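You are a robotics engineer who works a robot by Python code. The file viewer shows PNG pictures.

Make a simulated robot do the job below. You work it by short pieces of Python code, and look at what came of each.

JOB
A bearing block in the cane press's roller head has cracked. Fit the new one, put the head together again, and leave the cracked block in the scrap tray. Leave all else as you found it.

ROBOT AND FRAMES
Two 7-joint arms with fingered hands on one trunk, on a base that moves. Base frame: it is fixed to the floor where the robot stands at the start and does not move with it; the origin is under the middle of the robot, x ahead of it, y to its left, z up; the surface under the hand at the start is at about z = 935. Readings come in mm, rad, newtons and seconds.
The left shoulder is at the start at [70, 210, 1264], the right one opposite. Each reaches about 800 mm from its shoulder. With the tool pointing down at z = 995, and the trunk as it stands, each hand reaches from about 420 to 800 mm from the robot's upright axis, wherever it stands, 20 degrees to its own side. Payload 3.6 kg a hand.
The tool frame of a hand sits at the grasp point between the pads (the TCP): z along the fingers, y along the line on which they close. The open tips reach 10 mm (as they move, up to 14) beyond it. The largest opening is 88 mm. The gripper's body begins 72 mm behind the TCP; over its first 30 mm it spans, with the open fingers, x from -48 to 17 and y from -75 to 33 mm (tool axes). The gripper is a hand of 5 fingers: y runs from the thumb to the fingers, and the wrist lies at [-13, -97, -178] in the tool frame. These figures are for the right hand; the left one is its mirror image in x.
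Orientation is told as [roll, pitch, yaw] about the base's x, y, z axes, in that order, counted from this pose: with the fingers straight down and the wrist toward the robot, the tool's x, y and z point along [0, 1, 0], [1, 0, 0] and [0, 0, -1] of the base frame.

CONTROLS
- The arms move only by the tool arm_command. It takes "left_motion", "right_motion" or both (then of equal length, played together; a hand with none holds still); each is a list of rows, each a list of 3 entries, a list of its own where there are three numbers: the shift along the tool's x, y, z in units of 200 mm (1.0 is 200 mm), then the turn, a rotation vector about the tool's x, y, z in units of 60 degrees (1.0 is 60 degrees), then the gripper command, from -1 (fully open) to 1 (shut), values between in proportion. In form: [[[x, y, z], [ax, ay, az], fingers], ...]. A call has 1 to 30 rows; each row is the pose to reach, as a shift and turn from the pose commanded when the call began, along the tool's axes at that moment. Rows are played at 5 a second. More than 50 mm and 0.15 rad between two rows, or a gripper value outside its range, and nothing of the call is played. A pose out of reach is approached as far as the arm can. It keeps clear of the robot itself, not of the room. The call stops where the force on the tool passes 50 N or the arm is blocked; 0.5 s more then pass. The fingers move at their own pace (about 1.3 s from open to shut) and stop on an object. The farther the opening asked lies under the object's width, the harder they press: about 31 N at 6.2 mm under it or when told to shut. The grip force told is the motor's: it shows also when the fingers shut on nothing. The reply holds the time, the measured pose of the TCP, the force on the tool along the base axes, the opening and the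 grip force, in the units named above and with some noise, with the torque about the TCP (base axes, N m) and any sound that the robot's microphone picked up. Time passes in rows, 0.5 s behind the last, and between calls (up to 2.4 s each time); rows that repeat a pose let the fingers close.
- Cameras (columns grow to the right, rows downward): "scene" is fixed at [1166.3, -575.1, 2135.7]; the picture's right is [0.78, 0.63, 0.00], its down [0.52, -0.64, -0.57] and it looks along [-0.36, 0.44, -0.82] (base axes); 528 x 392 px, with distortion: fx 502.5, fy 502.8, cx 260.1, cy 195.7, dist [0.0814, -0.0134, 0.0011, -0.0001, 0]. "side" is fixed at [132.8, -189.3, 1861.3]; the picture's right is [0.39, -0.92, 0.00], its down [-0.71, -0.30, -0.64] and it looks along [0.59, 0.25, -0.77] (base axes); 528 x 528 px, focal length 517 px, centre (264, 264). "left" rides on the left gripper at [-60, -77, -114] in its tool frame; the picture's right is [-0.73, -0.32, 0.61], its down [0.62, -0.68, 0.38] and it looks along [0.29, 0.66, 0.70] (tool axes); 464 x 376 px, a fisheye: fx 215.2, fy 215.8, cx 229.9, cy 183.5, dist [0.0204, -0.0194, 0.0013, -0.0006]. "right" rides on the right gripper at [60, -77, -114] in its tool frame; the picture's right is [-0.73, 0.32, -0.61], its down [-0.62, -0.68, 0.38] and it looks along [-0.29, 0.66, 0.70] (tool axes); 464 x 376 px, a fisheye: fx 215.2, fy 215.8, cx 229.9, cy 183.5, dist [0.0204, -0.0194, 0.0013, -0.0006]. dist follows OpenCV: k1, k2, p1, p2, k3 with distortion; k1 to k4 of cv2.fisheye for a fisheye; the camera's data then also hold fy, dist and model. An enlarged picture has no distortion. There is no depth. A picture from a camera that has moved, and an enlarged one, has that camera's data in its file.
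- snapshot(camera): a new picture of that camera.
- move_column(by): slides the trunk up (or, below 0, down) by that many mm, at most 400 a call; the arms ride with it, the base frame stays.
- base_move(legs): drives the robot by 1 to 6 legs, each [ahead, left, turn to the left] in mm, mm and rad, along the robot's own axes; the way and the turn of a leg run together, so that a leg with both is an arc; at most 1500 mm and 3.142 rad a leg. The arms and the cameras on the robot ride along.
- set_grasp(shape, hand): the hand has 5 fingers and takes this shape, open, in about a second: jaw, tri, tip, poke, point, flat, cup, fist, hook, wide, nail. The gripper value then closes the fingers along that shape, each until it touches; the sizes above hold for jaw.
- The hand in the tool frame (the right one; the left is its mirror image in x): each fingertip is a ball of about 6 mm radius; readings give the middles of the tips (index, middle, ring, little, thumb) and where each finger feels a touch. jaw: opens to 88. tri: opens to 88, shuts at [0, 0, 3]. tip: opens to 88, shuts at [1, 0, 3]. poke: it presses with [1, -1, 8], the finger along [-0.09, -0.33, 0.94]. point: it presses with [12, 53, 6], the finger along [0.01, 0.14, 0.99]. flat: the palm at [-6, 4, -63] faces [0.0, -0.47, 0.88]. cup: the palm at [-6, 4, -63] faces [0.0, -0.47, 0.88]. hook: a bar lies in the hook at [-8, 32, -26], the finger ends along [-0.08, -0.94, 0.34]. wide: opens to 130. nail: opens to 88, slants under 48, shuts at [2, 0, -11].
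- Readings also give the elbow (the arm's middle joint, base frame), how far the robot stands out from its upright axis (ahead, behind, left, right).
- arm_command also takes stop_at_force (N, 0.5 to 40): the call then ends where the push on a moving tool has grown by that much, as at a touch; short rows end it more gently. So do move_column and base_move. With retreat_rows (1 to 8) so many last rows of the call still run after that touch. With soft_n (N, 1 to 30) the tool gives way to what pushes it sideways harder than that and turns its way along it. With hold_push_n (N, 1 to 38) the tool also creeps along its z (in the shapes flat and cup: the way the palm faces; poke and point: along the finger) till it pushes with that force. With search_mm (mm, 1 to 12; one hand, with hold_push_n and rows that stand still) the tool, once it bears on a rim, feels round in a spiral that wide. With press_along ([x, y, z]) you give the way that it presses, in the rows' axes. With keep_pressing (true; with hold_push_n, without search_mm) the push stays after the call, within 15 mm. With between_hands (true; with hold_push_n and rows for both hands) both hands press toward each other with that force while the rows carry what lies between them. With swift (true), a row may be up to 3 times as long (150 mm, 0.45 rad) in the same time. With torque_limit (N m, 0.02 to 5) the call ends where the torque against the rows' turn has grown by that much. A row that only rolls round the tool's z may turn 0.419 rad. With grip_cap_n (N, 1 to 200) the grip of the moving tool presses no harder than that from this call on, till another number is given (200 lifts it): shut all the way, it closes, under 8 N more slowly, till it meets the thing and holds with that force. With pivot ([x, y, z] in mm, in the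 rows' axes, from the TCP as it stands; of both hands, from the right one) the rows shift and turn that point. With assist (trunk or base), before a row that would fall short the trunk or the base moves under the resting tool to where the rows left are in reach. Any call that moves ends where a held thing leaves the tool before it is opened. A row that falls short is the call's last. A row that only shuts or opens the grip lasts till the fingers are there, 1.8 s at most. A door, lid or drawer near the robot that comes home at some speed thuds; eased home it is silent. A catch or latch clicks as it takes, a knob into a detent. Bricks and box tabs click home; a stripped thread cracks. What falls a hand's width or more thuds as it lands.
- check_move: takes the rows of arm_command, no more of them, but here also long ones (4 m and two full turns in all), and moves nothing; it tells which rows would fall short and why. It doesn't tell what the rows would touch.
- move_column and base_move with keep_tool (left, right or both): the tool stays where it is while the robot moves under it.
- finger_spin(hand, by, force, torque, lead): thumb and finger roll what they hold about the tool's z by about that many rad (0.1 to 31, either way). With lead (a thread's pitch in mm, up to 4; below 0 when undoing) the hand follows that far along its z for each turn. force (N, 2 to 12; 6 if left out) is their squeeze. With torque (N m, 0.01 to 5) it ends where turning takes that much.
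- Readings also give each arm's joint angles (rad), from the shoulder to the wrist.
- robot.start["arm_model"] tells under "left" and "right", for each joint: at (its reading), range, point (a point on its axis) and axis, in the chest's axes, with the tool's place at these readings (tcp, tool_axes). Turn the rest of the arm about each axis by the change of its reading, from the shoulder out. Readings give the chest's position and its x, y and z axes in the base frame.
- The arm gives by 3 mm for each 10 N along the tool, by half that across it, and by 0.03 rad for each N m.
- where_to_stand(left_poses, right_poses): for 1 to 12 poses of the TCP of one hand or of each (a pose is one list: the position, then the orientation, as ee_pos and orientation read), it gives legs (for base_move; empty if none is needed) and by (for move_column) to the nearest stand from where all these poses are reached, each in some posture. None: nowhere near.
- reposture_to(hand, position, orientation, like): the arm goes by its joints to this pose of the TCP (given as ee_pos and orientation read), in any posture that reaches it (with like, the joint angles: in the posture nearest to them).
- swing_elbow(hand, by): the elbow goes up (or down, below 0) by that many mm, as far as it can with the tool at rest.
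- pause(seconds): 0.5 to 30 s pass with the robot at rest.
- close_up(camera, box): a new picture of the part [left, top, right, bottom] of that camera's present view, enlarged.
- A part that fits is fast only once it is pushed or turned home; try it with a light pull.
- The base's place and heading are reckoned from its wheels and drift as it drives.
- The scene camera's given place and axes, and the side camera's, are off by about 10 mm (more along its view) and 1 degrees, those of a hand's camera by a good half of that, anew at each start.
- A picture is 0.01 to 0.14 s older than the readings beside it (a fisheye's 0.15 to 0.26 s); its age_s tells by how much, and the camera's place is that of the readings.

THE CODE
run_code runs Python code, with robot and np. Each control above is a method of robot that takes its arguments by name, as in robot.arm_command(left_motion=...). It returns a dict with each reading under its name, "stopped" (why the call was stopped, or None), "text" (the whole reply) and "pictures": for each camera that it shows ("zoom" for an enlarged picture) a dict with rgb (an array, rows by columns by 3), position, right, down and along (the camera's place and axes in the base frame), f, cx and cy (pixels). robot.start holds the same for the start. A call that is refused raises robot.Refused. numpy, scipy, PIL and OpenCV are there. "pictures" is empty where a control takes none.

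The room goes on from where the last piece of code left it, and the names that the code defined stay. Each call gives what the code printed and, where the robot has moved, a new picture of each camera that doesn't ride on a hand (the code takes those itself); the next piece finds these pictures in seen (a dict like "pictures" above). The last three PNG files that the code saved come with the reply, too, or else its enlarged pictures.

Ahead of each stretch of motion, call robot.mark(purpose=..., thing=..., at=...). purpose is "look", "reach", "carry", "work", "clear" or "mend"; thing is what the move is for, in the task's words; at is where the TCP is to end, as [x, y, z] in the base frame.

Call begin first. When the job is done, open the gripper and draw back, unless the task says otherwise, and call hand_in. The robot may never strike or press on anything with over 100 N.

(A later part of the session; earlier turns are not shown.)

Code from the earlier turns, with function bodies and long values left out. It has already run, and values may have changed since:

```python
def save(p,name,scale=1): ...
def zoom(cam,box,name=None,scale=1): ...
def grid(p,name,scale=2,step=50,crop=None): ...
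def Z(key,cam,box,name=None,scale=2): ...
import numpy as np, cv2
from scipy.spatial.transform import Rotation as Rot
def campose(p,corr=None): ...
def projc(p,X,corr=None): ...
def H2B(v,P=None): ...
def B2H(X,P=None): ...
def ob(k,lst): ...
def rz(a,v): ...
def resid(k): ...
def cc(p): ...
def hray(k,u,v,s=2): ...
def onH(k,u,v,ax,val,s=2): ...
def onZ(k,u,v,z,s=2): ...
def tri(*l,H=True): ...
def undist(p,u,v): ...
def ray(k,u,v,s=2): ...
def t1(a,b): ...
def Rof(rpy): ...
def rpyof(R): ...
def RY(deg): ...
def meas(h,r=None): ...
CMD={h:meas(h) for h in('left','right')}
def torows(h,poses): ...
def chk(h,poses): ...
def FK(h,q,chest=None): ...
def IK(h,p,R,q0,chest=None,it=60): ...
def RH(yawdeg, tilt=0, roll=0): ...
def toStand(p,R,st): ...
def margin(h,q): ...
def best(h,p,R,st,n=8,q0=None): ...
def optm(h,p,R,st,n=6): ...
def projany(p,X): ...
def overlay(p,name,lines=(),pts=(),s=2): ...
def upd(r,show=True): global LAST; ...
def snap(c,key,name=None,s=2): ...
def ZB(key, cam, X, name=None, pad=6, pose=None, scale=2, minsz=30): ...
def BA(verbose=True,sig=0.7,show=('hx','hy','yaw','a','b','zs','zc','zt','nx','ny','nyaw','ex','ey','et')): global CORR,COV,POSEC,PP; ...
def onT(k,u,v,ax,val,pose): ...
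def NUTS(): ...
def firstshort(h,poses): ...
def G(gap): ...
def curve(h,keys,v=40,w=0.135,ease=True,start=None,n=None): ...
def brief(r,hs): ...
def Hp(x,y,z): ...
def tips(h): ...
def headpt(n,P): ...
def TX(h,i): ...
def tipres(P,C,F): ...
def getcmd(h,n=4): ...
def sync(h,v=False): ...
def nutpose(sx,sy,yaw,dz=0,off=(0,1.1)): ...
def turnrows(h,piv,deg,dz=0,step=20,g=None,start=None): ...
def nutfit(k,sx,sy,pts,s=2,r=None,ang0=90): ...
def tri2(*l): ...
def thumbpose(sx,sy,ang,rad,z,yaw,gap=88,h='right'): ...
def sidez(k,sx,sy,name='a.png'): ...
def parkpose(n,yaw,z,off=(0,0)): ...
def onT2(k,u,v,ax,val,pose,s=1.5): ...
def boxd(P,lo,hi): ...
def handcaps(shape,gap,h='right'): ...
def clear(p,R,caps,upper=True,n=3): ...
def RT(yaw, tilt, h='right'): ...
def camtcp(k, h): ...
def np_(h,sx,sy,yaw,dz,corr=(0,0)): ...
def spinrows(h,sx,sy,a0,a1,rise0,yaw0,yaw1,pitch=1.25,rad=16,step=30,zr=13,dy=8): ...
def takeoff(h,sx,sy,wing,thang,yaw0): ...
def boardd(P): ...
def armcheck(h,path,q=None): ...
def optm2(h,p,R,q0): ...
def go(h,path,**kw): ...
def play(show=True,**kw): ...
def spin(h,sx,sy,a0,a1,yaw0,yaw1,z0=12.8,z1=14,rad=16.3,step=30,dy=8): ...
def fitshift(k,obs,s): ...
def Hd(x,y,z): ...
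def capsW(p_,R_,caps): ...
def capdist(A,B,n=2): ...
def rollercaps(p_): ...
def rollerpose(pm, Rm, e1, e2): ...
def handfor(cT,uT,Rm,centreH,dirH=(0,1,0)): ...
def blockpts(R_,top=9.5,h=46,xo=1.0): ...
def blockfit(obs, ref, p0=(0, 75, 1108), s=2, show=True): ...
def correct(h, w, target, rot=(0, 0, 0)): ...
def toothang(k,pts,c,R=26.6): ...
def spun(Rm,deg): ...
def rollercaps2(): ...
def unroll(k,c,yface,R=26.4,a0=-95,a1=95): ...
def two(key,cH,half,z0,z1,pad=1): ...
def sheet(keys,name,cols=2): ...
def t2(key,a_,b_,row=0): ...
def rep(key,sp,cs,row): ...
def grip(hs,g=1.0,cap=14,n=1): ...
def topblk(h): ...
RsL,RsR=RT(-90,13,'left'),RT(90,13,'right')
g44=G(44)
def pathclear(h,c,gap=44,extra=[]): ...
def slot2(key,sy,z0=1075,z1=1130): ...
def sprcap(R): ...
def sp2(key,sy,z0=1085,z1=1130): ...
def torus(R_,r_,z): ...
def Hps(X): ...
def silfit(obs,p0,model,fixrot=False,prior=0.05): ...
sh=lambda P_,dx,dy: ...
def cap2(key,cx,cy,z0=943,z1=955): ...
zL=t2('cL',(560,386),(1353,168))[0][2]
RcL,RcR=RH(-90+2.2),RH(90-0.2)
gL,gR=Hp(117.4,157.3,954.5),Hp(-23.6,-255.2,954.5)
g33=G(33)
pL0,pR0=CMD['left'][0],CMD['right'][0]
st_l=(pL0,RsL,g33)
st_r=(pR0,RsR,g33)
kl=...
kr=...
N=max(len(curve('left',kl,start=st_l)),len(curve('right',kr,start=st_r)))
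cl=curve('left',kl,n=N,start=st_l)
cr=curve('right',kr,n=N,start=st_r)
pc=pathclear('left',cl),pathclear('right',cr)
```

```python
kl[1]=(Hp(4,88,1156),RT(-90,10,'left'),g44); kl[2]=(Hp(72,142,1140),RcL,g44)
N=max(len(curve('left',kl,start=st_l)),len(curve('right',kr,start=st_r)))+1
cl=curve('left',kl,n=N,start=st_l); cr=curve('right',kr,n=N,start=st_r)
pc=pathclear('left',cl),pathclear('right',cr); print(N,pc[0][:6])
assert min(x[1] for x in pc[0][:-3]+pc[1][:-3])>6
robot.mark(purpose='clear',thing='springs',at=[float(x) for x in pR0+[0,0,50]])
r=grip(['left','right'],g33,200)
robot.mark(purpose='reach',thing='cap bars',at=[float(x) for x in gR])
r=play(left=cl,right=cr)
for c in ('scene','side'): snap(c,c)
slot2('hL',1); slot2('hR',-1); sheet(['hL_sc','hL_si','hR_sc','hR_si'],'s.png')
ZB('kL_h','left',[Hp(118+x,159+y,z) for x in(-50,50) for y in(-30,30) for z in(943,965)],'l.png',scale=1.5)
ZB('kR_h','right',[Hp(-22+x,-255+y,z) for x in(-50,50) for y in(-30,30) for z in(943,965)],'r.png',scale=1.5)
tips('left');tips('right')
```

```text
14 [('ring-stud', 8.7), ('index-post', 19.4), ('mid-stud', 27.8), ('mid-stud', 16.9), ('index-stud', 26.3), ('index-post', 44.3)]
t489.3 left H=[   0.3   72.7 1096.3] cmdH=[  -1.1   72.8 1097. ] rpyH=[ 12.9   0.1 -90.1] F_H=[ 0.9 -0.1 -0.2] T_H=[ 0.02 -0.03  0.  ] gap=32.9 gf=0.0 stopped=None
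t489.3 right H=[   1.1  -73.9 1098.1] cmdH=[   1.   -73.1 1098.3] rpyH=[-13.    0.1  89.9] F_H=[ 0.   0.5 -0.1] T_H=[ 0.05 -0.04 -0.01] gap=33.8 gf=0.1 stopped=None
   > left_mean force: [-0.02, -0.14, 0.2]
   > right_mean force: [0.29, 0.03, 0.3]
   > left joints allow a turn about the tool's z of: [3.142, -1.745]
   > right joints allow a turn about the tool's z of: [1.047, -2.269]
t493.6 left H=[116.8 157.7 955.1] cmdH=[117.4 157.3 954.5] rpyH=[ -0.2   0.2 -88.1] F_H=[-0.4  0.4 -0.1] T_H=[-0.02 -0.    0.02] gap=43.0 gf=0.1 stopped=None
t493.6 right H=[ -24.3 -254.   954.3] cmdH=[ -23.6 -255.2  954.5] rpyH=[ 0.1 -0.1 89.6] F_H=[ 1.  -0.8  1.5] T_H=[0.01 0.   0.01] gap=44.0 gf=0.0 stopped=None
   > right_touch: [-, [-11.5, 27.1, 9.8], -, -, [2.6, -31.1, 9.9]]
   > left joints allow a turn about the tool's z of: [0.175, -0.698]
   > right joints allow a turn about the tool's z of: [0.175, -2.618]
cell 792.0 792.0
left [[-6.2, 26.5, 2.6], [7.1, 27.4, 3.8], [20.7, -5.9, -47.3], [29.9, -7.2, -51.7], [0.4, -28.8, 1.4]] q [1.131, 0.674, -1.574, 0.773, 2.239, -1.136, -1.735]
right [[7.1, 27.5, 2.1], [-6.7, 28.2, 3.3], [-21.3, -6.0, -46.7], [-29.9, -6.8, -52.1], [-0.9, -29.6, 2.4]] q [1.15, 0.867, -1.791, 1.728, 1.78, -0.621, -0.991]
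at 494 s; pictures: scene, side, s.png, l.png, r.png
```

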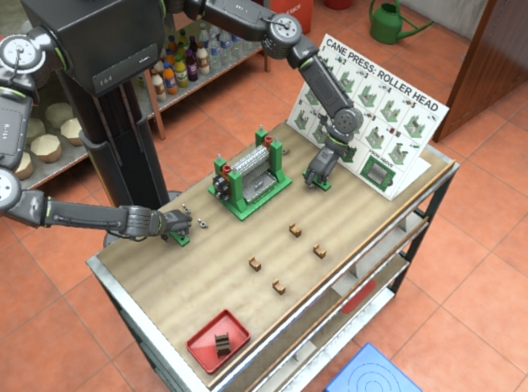

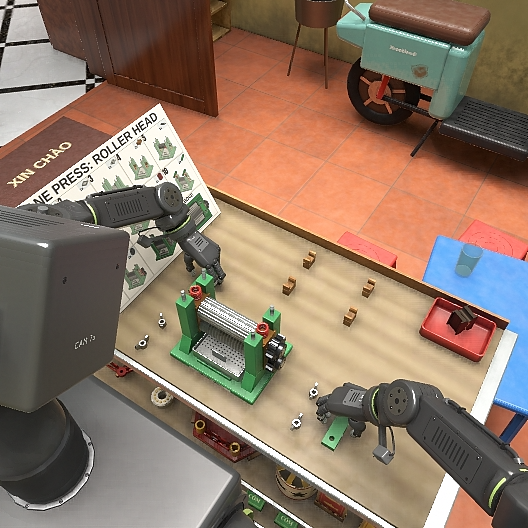

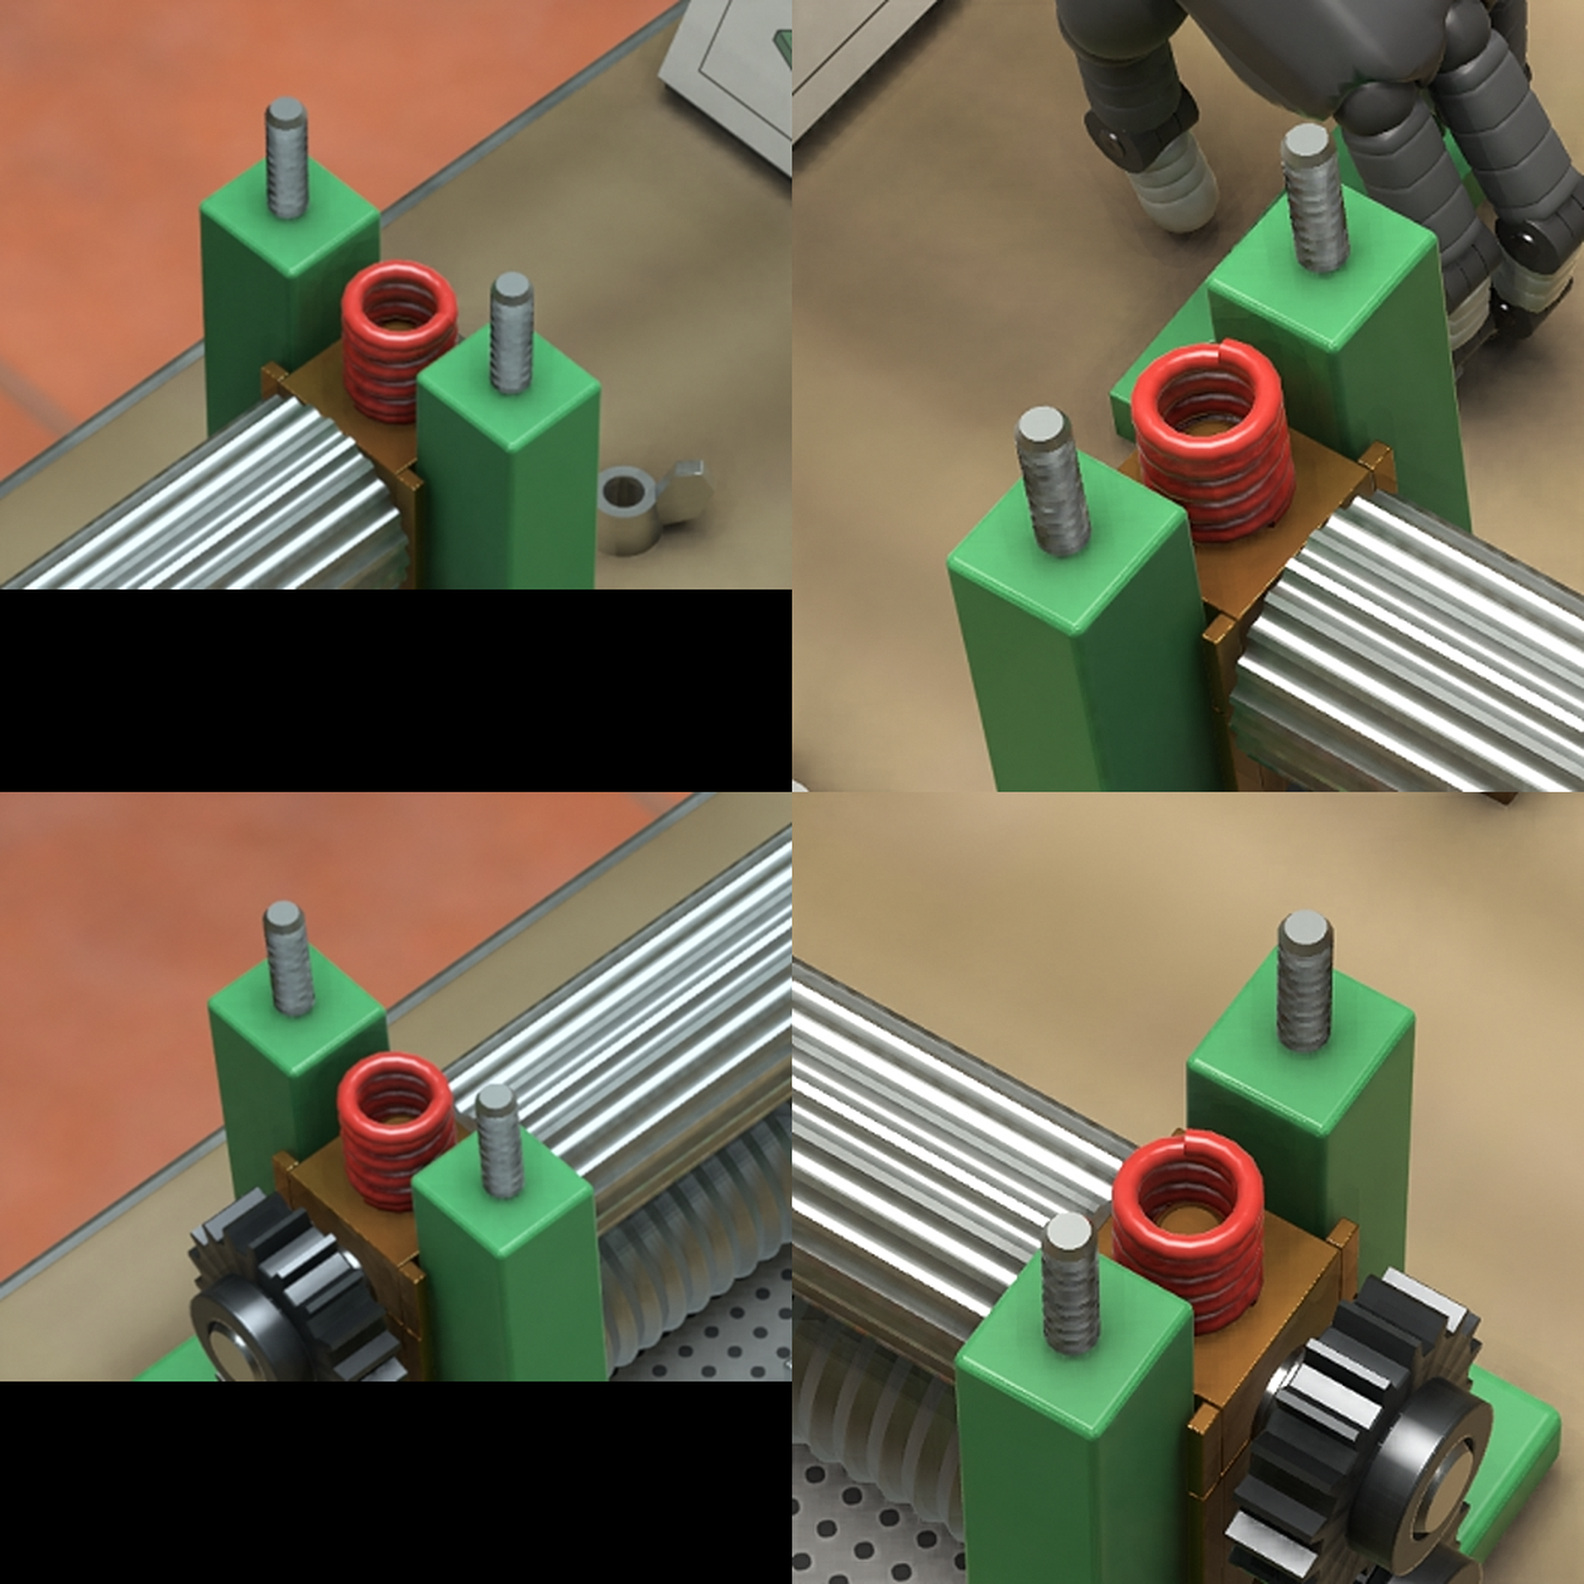

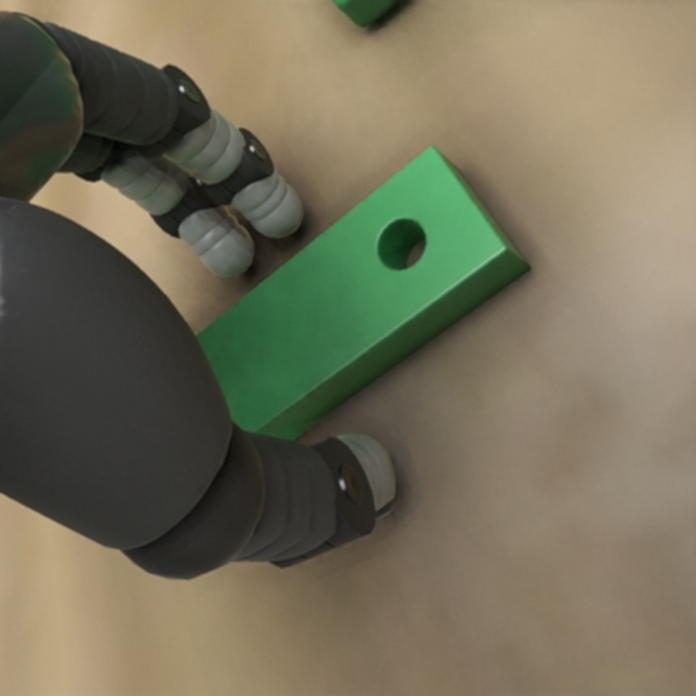

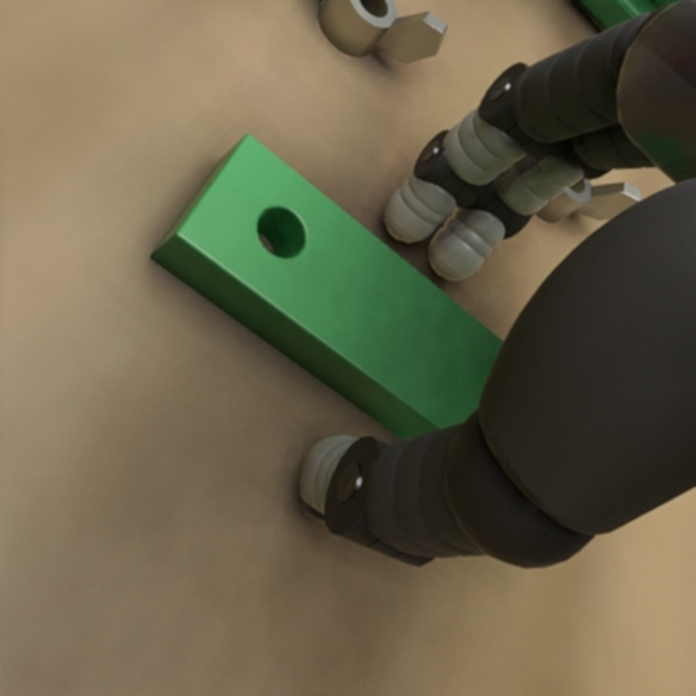

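```python
gR=gR+[0,0,0.7]
r=play(left=[(gL,RcL,G(34)),(gL,RcL,1.0)],right=[(gR,RcR,G(34)),(gR,RcR,1.0)],grip_cap_n=17); tips('left');tips('right')
ZB('kL_h','left',[Hp(118+x,159+y,z) for x in(-50,50) for y in(-30,30) for z in(943,965)],'l.png',scale=1.5)
ZB('kR_h','right',[Hp(-22+x,-255+y,z) for x in(-50,50) for y in(-30,30) for z in(943,965)],'r.png',scale=1.5)
for c in ('scene','side'): snap(c,c)
cap2('cL',115,160); cap2('cR',-22,-255); sheet(['cL_sc','cL_si','cR_sc','cR_si'],'s.png')
```

```text
t494.6 left H=[116.8 158.  954.9] cmdH=[117.2 157.  955.2] rpyH=[ -0.2   0.2 -88.1] F_H=[-0.2  0.4 -0.5] T_H=[-0.02  0.01  0.04] gap=27.4 gf=16.5 stopped=stopped in row 1 (right hand): the held thing left the tool; the commanded pose is now the measured one
t494.6 right H=[ -24.8 -255.6  954.2] cmdH=[ -24.3 -255.6  954.2] rpyH=[ 0.1  0.1 89.6] F_H=[ 0.1 -0.8  0.3] T_H=[ 0.01 -0.03 -0.01] gap=33.4 gf=0.1 stopped=stopped in row 1 (right hand): the held thing left the tool; the commanded pose is now the measured one
   > left_touch: [[-7.2, 14.9, 3.3], [6.4, 15.0, 3.1], -, -, [-0.9, -10.6, 0.6]]
   > right_touch: [-, [-11.3, 22.5, 10.1], -, -, -]
   > left joints allow a turn about the tool's z of: [0.175, -0.698]
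   > right joints allow a turn about the tool's z of: [0.175, -2.618]
   > stopped in row 1 (right hand): the held thing left the tool; the commanded pose is now the measured one
left [[-6.4, 18.7, 3.5], [7.4, 18.8, 3.2], [20.9, -6.1, -49.2], [30.1, -6.4, -54.4], [-0.7, -15.8, 0.4]] q [1.131, 0.672, -1.574, 0.771, 2.239, -1.136, -1.735]
right [[7.9, 23.9, 4.5], [-7.8, 22.8, 4.1], [-21.3, -6.0, -46.7], [-30.0, -7.4, -52.7], [0.2, -26.0, 2.5]] q [1.15, 0.867, -1.789, 1.728, 1.782, -0.625, -0.991]
cell 792.0 792.0
at 495 s; pictures: scene, side, l.png, r.png, s.png
```

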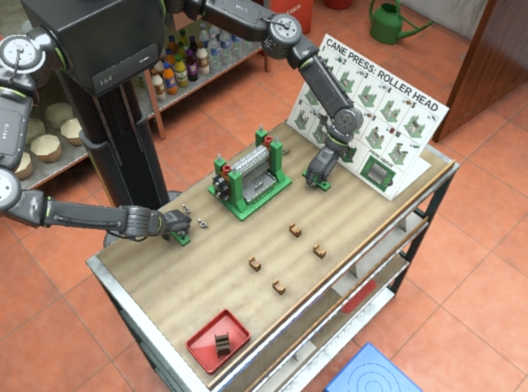

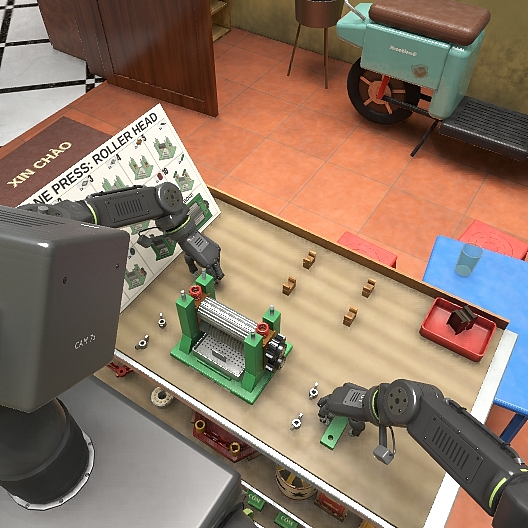

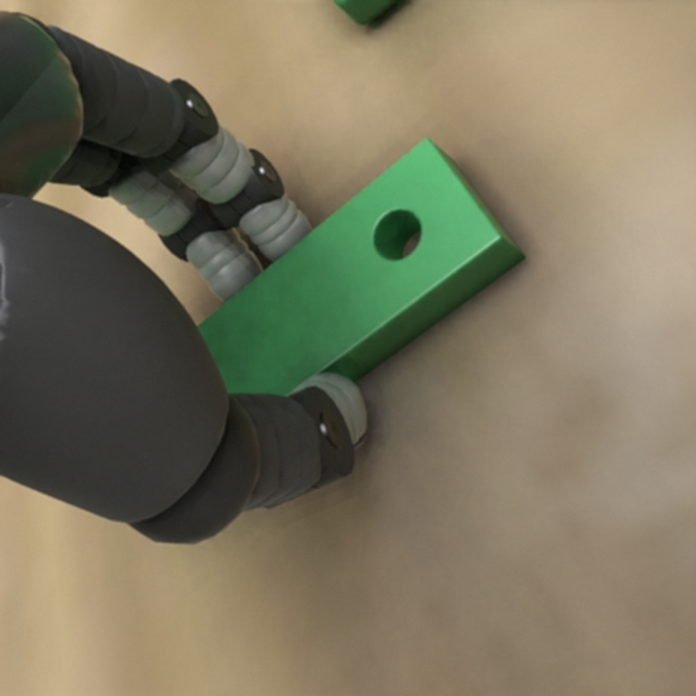

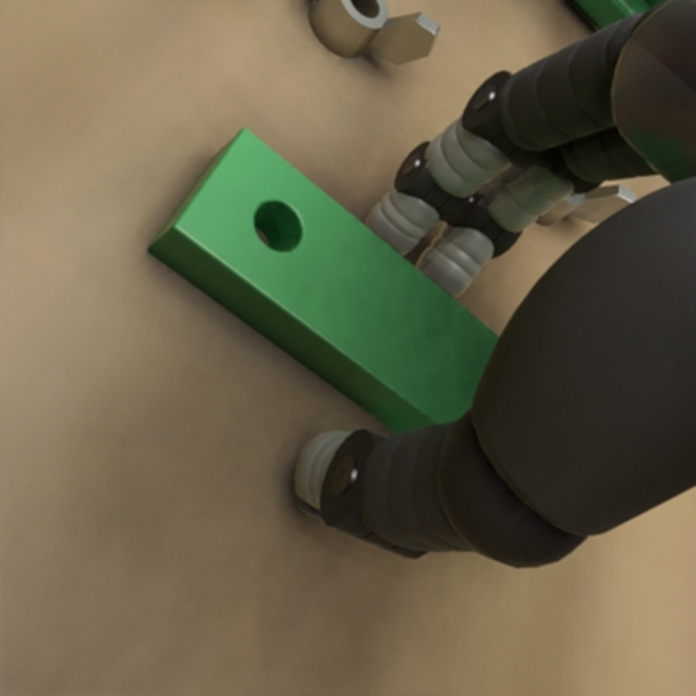

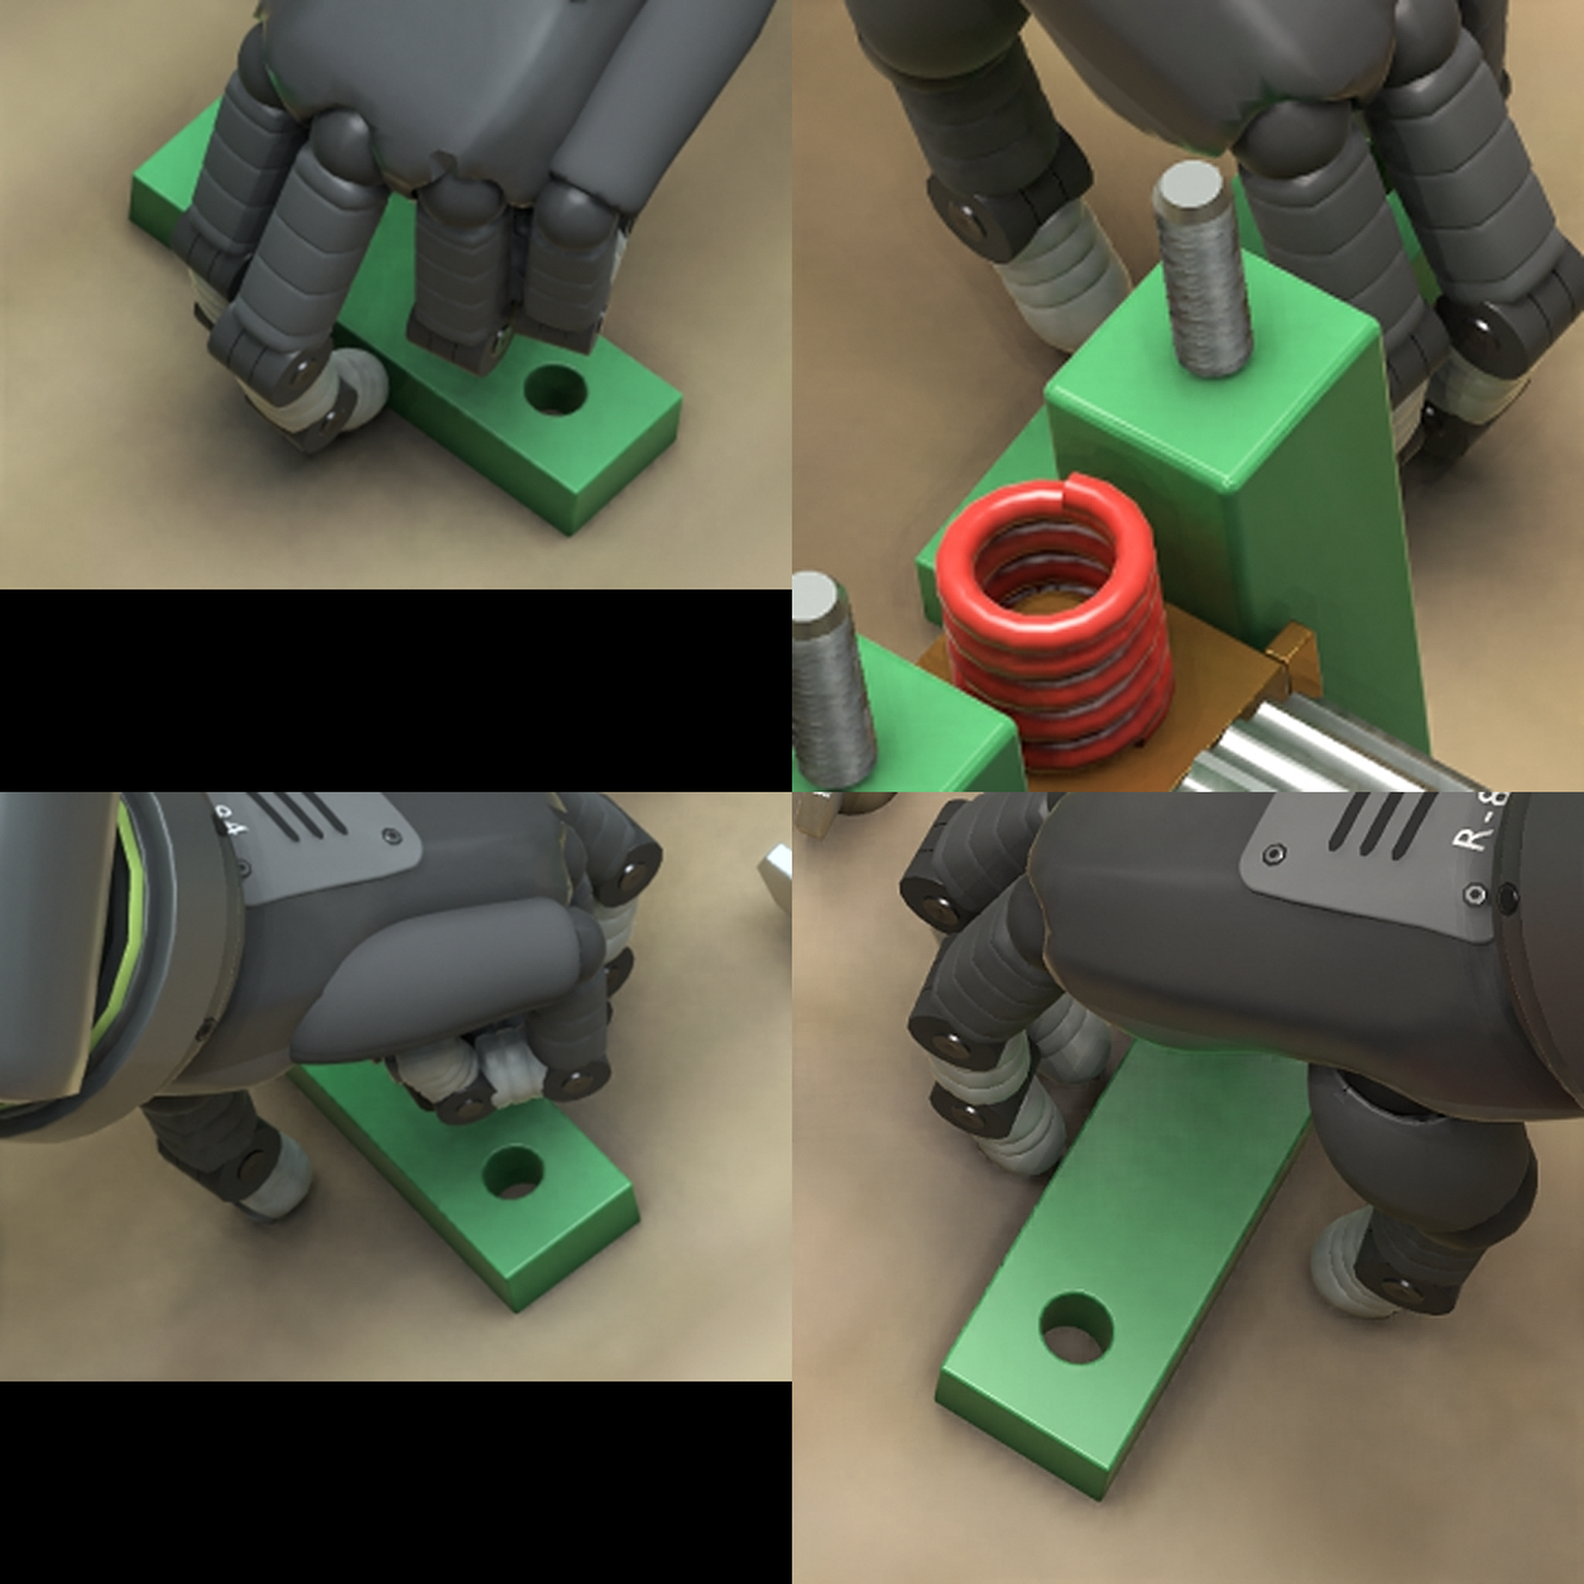

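```python
r=grip(['left','right'],1.0,17); tips('left');tips('right')
ZB('kL_h','left',[Hp(118+x,159+y,z) for x in(-50,50) for y in(-30,30) for z in(943,965)],'l.png',scale=1.5)
ZB('kR_h','right',[Hp(-22+x,-255+y,z) for x in(-50,50) for y in(-30,30) for z in(943,965)],'r.png',scale=1.5)
for c in ('scene','side'): snap(c,c)
cap2('cL',115,160); cap2('cR',-22,-255); sheet(['cL_sc','cL_si','cR_sc','cR_si'],'s.png')
```

```text
t496.7 left H=[116.9 157.6 954.9] cmdH=[117.2 157.  955.2] rpyH=[ -0.2   0.2 -88. ] F_H=[-0.5 -0.6 -0.5] T_H=[ 0.01 -0.01  0.04] gap=19.0 gf=16.7 stopped=None
t496.7 right H=[ -24.6 -255.9  954. ] cmdH=[ -24.3 -255.6  954.2] rpyH=[ 0.1  0.1 89.6] F_H=[-0.5 -0.4  0.1] T_H=[ 0.01 -0.06  0.03] gap=19.9 gf=16.5 stopped=None
   > left_mean force: [-0.18, -0.21, 0.17]
   > left_touch: [[-7.5, 12.8, 2.3], [6.4, 13.1, 2.8], -, -, [0.0, -12.6, 2.4]]
   > right_mean force: [0.16, -0.2, 0.51]
   > right_touch: [[7.9, 12.9, 2.4], [-6.6, 13.4, 3.5], -, -, [0.1, -13.1, 2.1]]
   > left joints allow a turn about the tool's z of: [0.175, -0.698]
   > right joints allow a turn about the tool's z of: [0.175, -2.618]
left [[-7.5, 16.1, 3.3], [5.4, 16.2, 2.5], [20.8, -5.9, -51.8], [29.7, -6.9, -56.8], [0.2, -17.5, 2.2]] q [1.131, 0.672, -1.574, 0.773, 2.239, -1.134, -1.735]
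right [[8.2, 16.6, 3.0], [-7.4, 16.9, 3.3], [-21.3, -5.8, -50.5], [-29.8, -7.5, -57.0], [0.2, -16.1, 1.9]] q [1.15, 0.867, -1.789, 1.728, 1.782, -0.625, -0.991]
cell 792.0 792.0
at 497 s; pictures: scene, side, l.png, r.png, s.png
```

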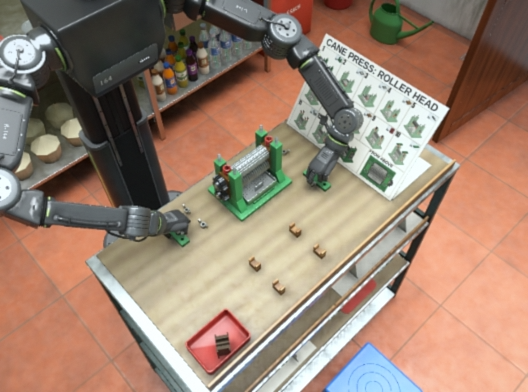

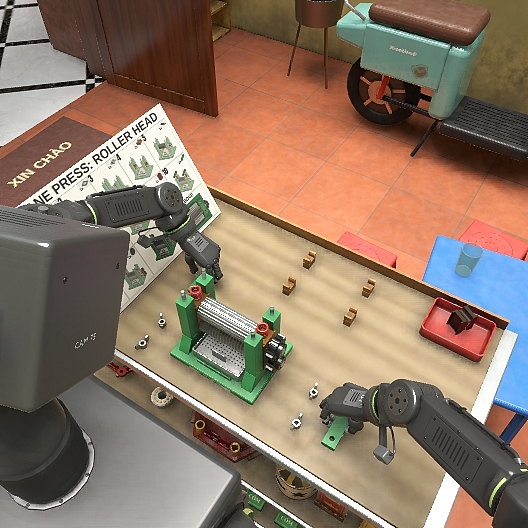

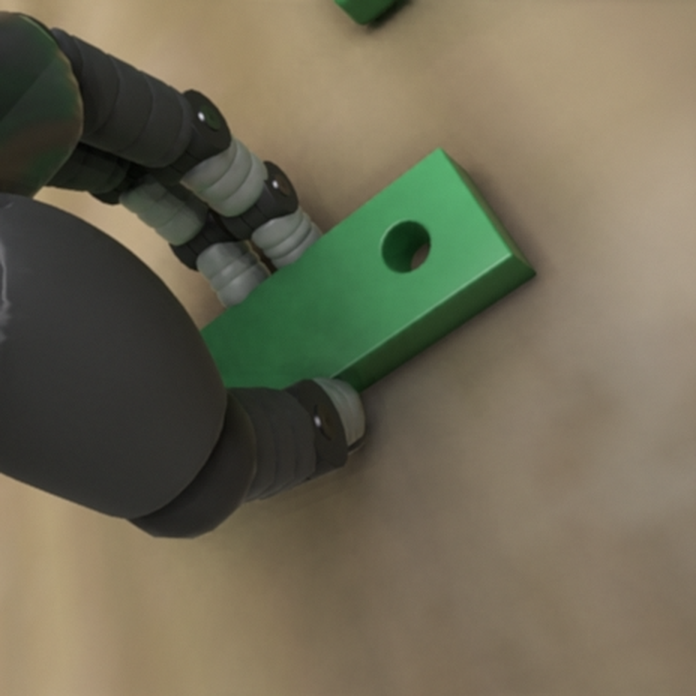

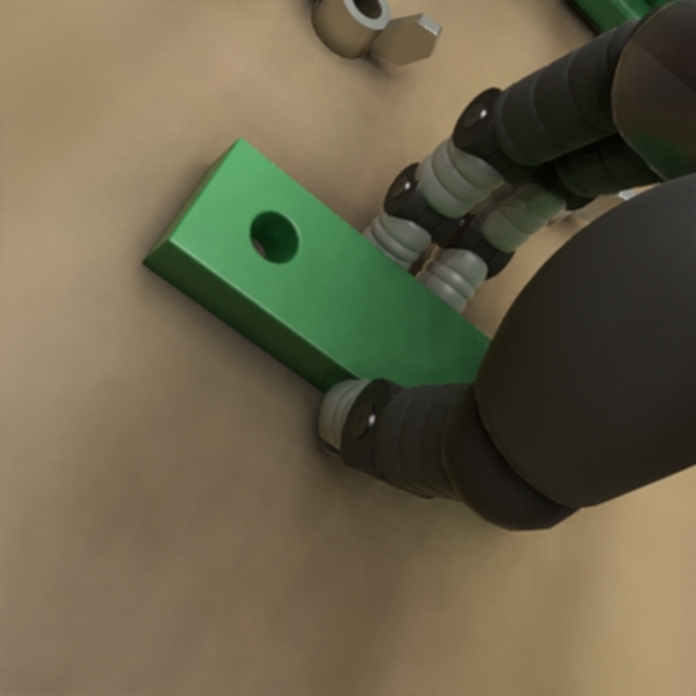

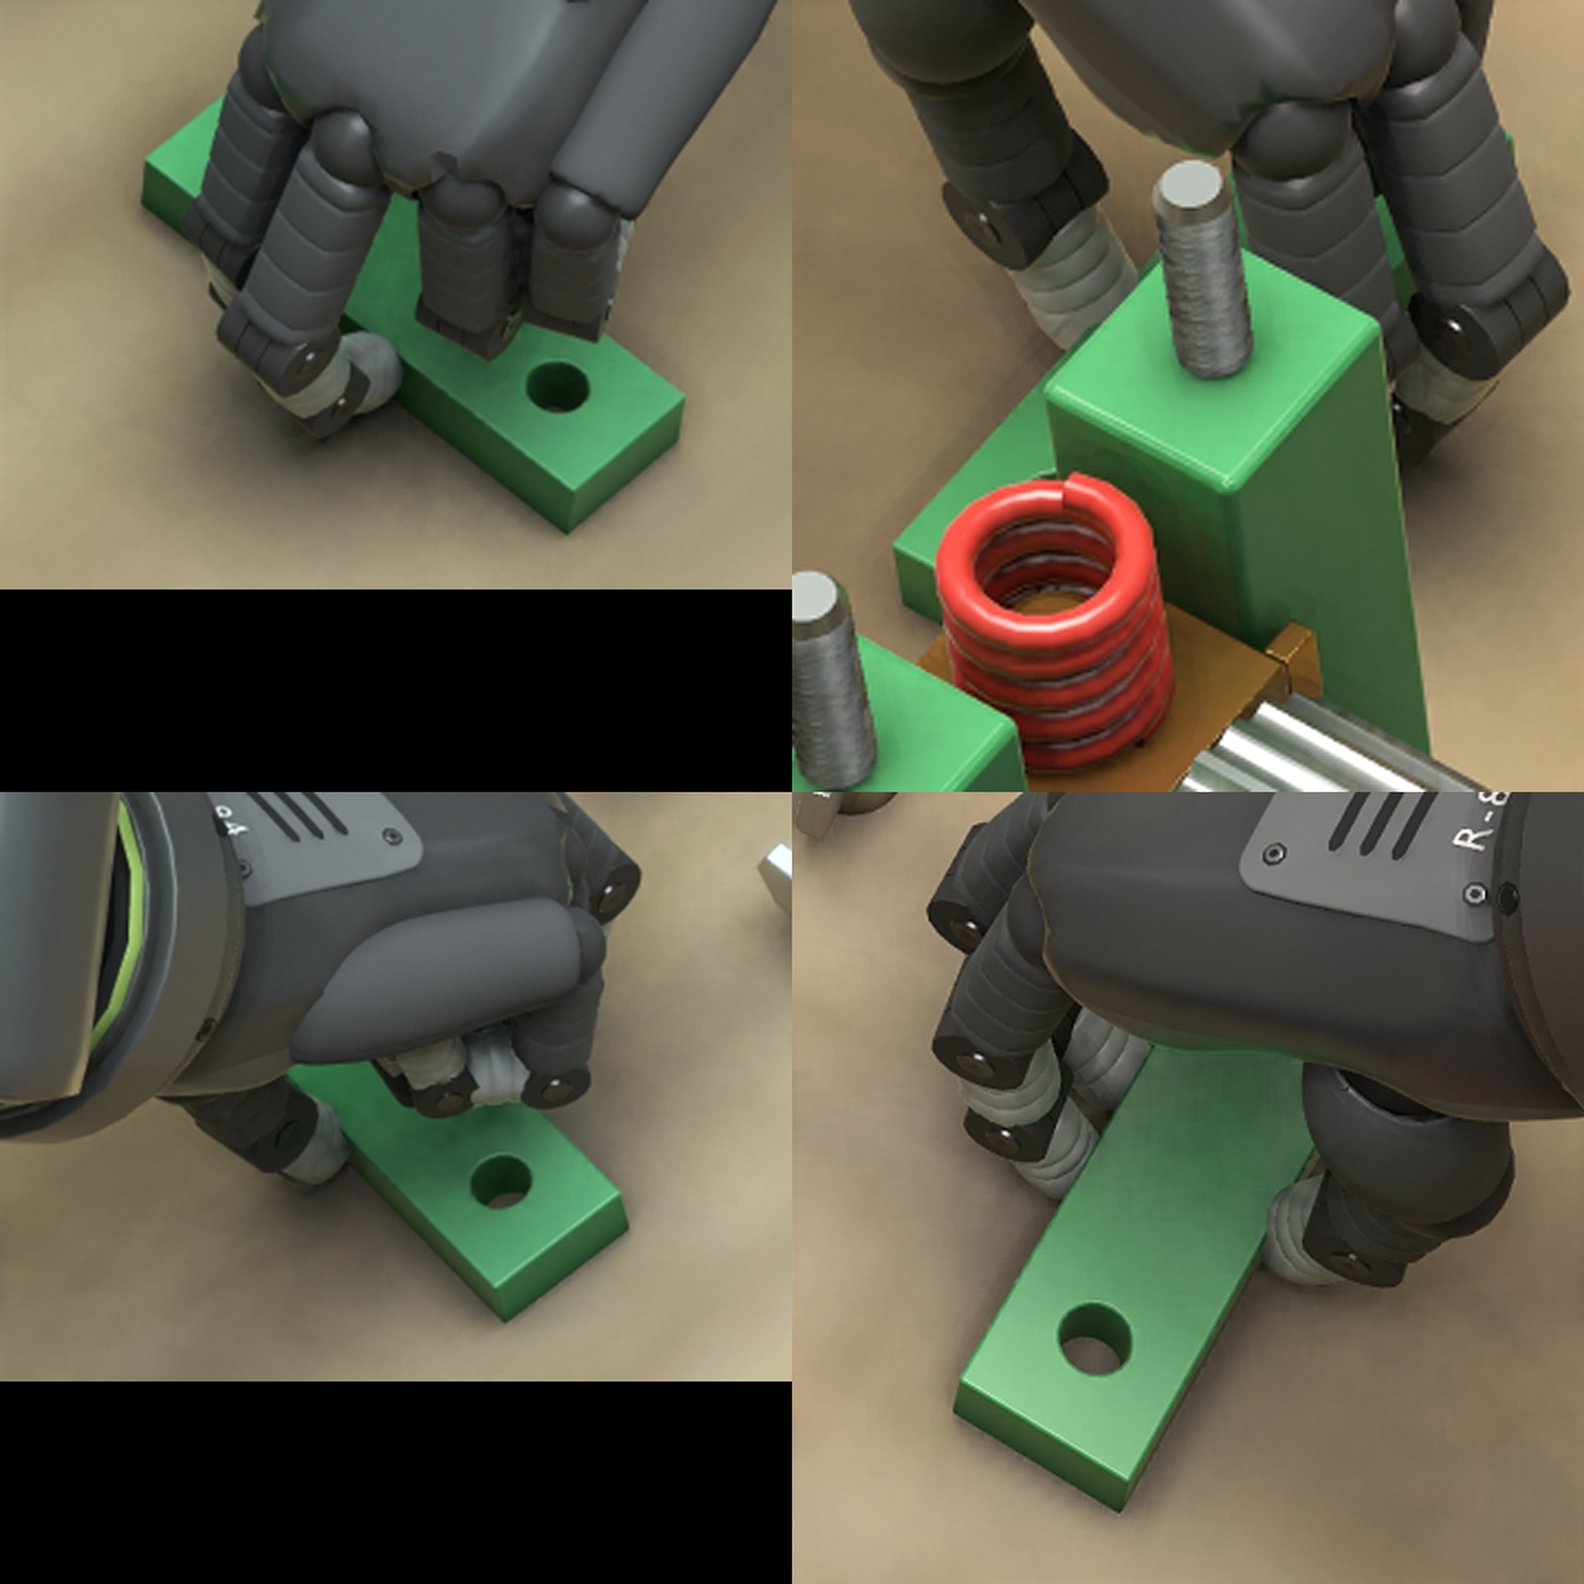

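```python
cLm=[onH('cL_sc',u,v,'z',955.1,1.5) for u,v in[(144,160),(574,489),(684,398),(558,386)]]; print(np.round(cLm,1))
yawL=np.degrees(np.arctan2(*(cLm[1]-cLm[0])[[1,0]])); cenL=(cLm[0]+cLm[2])/2; print(yawL,cenL)
pL0,RL0=CMD['left']; pR0,RR0=CMD['right']
def place(h,cen,yaw,target,z,dcam):
    p0,Ra=CMD[h]; Rz=Rot.from_euler('z',np.radians(-yaw)).as_matrix(); off=Rz@(B2H(p0)-np.array([cen[0],cen[1],0]))
    return Hp(target[0]+off[0]+dcam[0],target[1]+off[1]+dcam[1],z),Rz@Ra
hL,RhL=place('left',cenL,yawL,(0.45,75.55),1144.5,(0,0.4)); hR,RhR=place('right',(-21.4,-254.7),-0.3,(0.35,-74.25),1143.5,(1.5,0))
print(B2H(hL),B2H(hR))
kl=[(pL0+[0,0,25],None,1.0,15),(Hp(100,152,1060),None,1.0),(Hp(52,118,1148),RhL,1.0),(hL+Hd(4,3,14),RhL,1.0,30),(hL,RhL,1.0,12)]
kr=[(pR0+[0,0,25],None,1.0,15),(Hp(-20,-232,1060),None,1.0),(Hp(-8,-140,1148),RhR,1.0),(hR+Hd(0,-5,14),RhR,1.0,30),(hR,RhR,1.0,12)]
N=max(len(curve('left',kl)),len(curve('right',kr)))+1
cl=curve('left',kl,n=N); cr=curve('right',kr,n=N)
barcap=[('bar',np.array([-45,y,z]),np.array([45,y,z]),1) for y in(-12,0,12) for z in(0,10)]
pc=pathclear('left',cl,22,barcap),pathclear('right',cr,22,barcap); print(N,pc)
print(armcheck('left',cl),firstshort('left',cl),firstshort('right',cr))
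```

```text
[[ 73.6 145.3 955.1]
 [162.9 147.  955.1]
 [162.7 171.9 955.1]
 [147.9 159.6 955.1]]
1.0691380394416288 [118.19 158.6  955.1 ]
[  -0.59   74.41 1144.5 ] [  -1.01  -75.13 1143.5 ]
13 ([('bar-table', 4.2), ('bar-table', 16.8), ('bar-table', 36.0), ('bar-post', 58.6), ('bar-post', 53.0), ('index2-post', 43.6), ('bar-post', 36.3), ('index-stud', 29.8), ('index-stud', 18.3), ('bar-stud', 17.5), ('bar-stud', 19.5), ('bar-stud', 11.8), ('bar-stud', 5.1)], [('bar-table', 3.5), ('bar-table', 17.1), ('bar-table', 38.6), ('bar-table', 74.4), ('mid-gear', 78.2), ('mid-gear', 65.3), ('mid-gear', 53.5), ('mid-gear', 52.0), ('index-stud', 37.2), ('bar-stud', 19.9), ('bar-stud', 18.8), ('bar-stud', 11.2), ('bar-stud', 4.2)])
board 55 cam 60 head 120 margin 0.25 err 0.001 (None, 'ok') (None, 'ok')
at 497 s; pictures: scene, side
```

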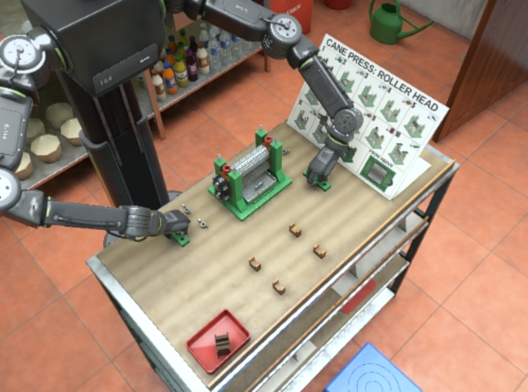

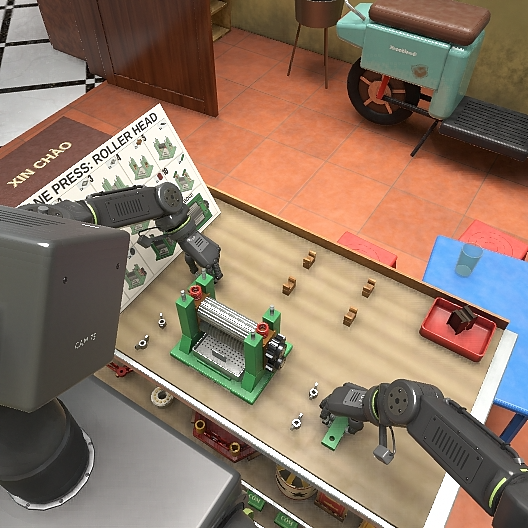

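```python
hL=hL+[0,0,1.5]; hR=hR+[0,0,2]
kl[-1]=(hL,RhL,1.0,12); kr[-1]=(hR,RhR,1.0,12)
cl=curve('left',kl,n=N); cr=curve('right',kr,n=N)
robot.mark(purpose='carry',thing='cap bars',at=[float(x) for x in Hp(-1,-75,1113)])
r=play(left=cl,right=cr); tips('left'); tips('right')
for c in ('scene','side'): snap(c,c)
cap2('cL',0,75,1105,1146); cap2('cR',0,-75,1105,1146); sheet(['cL_sc','cL_si','cR_sc','cR_si'],'s.png')
ZB('kL_h','left',[Hp(x,75+y,z) for x in(-50,20) for y in(-20,20) for z in(1100,1148)],'l.png',scale=1.5)
ZB('kR_h','right',[Hp(x,-75+y,z) for x in(-50,20) for y in(-20,20) for z in(1100,1148)],'r.png',scale=1.5)
```

```text
t498.4 left H=[ 108.9  153.1 1026.5] cmdH=[ 109.1  154.2 1025.5] rpyH=[ -0.1   0.2 -88.1] F_H=[ 0.5  0.1 -1. ] T_H=[-0.03  0.06 -0.02] gap=0.6 gf=0.1 stopped=stopped in row 6 (left hand): the held thing left the tool; the commanded pose is now the measured one
t498.4 right H=[ -22.  -244.1 1028.6] cmdH=[ -23.  -243.4 1028.7] rpyH=[ 0.3  0.1 89.7] F_H=[ 0.4 -0.6 -2.3] T_H=[ 0.05 -0.02 -0.01] gap=20.0 gf=16.6 stopped=stopped in row 6 (left hand): the held thing left the tool; the commanded pose is now the measured one
   > right_touch: [[7.2, 12.6, 2.8], [-8.3, 13.0, 2.6], -, -, [0.3, -13.0, 1.8]]
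   > left joints allow a turn about the tool's z of: [0.349, -0.698]
   > right joints allow a turn about the tool's z of: [1.571, -2.618]
   > stopped in row 6 (left hand): the held thing left the tool; the commanded pose is now the measured one
left [[-7.2, 7.7, 4.1], [8.2, 7.1, 3.2], [20.9, -6.2, -46.9], [30.4, -6.7, -53.6], [0.0, -7.6, 2.6]] q [1.244, 0.84, -1.569, 1.093, 2.164, -1.138, -1.524]
right [[7.5, 17.3, 3.0], [-7.4, 16.9, 3.3], [-20.5, -4.4, -54.3], [-30.4, -5.1, -59.4], [0.2, -16.1, 1.9]] q [1.295, 0.918, -1.759, 1.888, 1.751, -0.724, -0.81]
cell 792.0 792.0
at 498 s; pictures: scene, side, s.png, l.png, r.png
```

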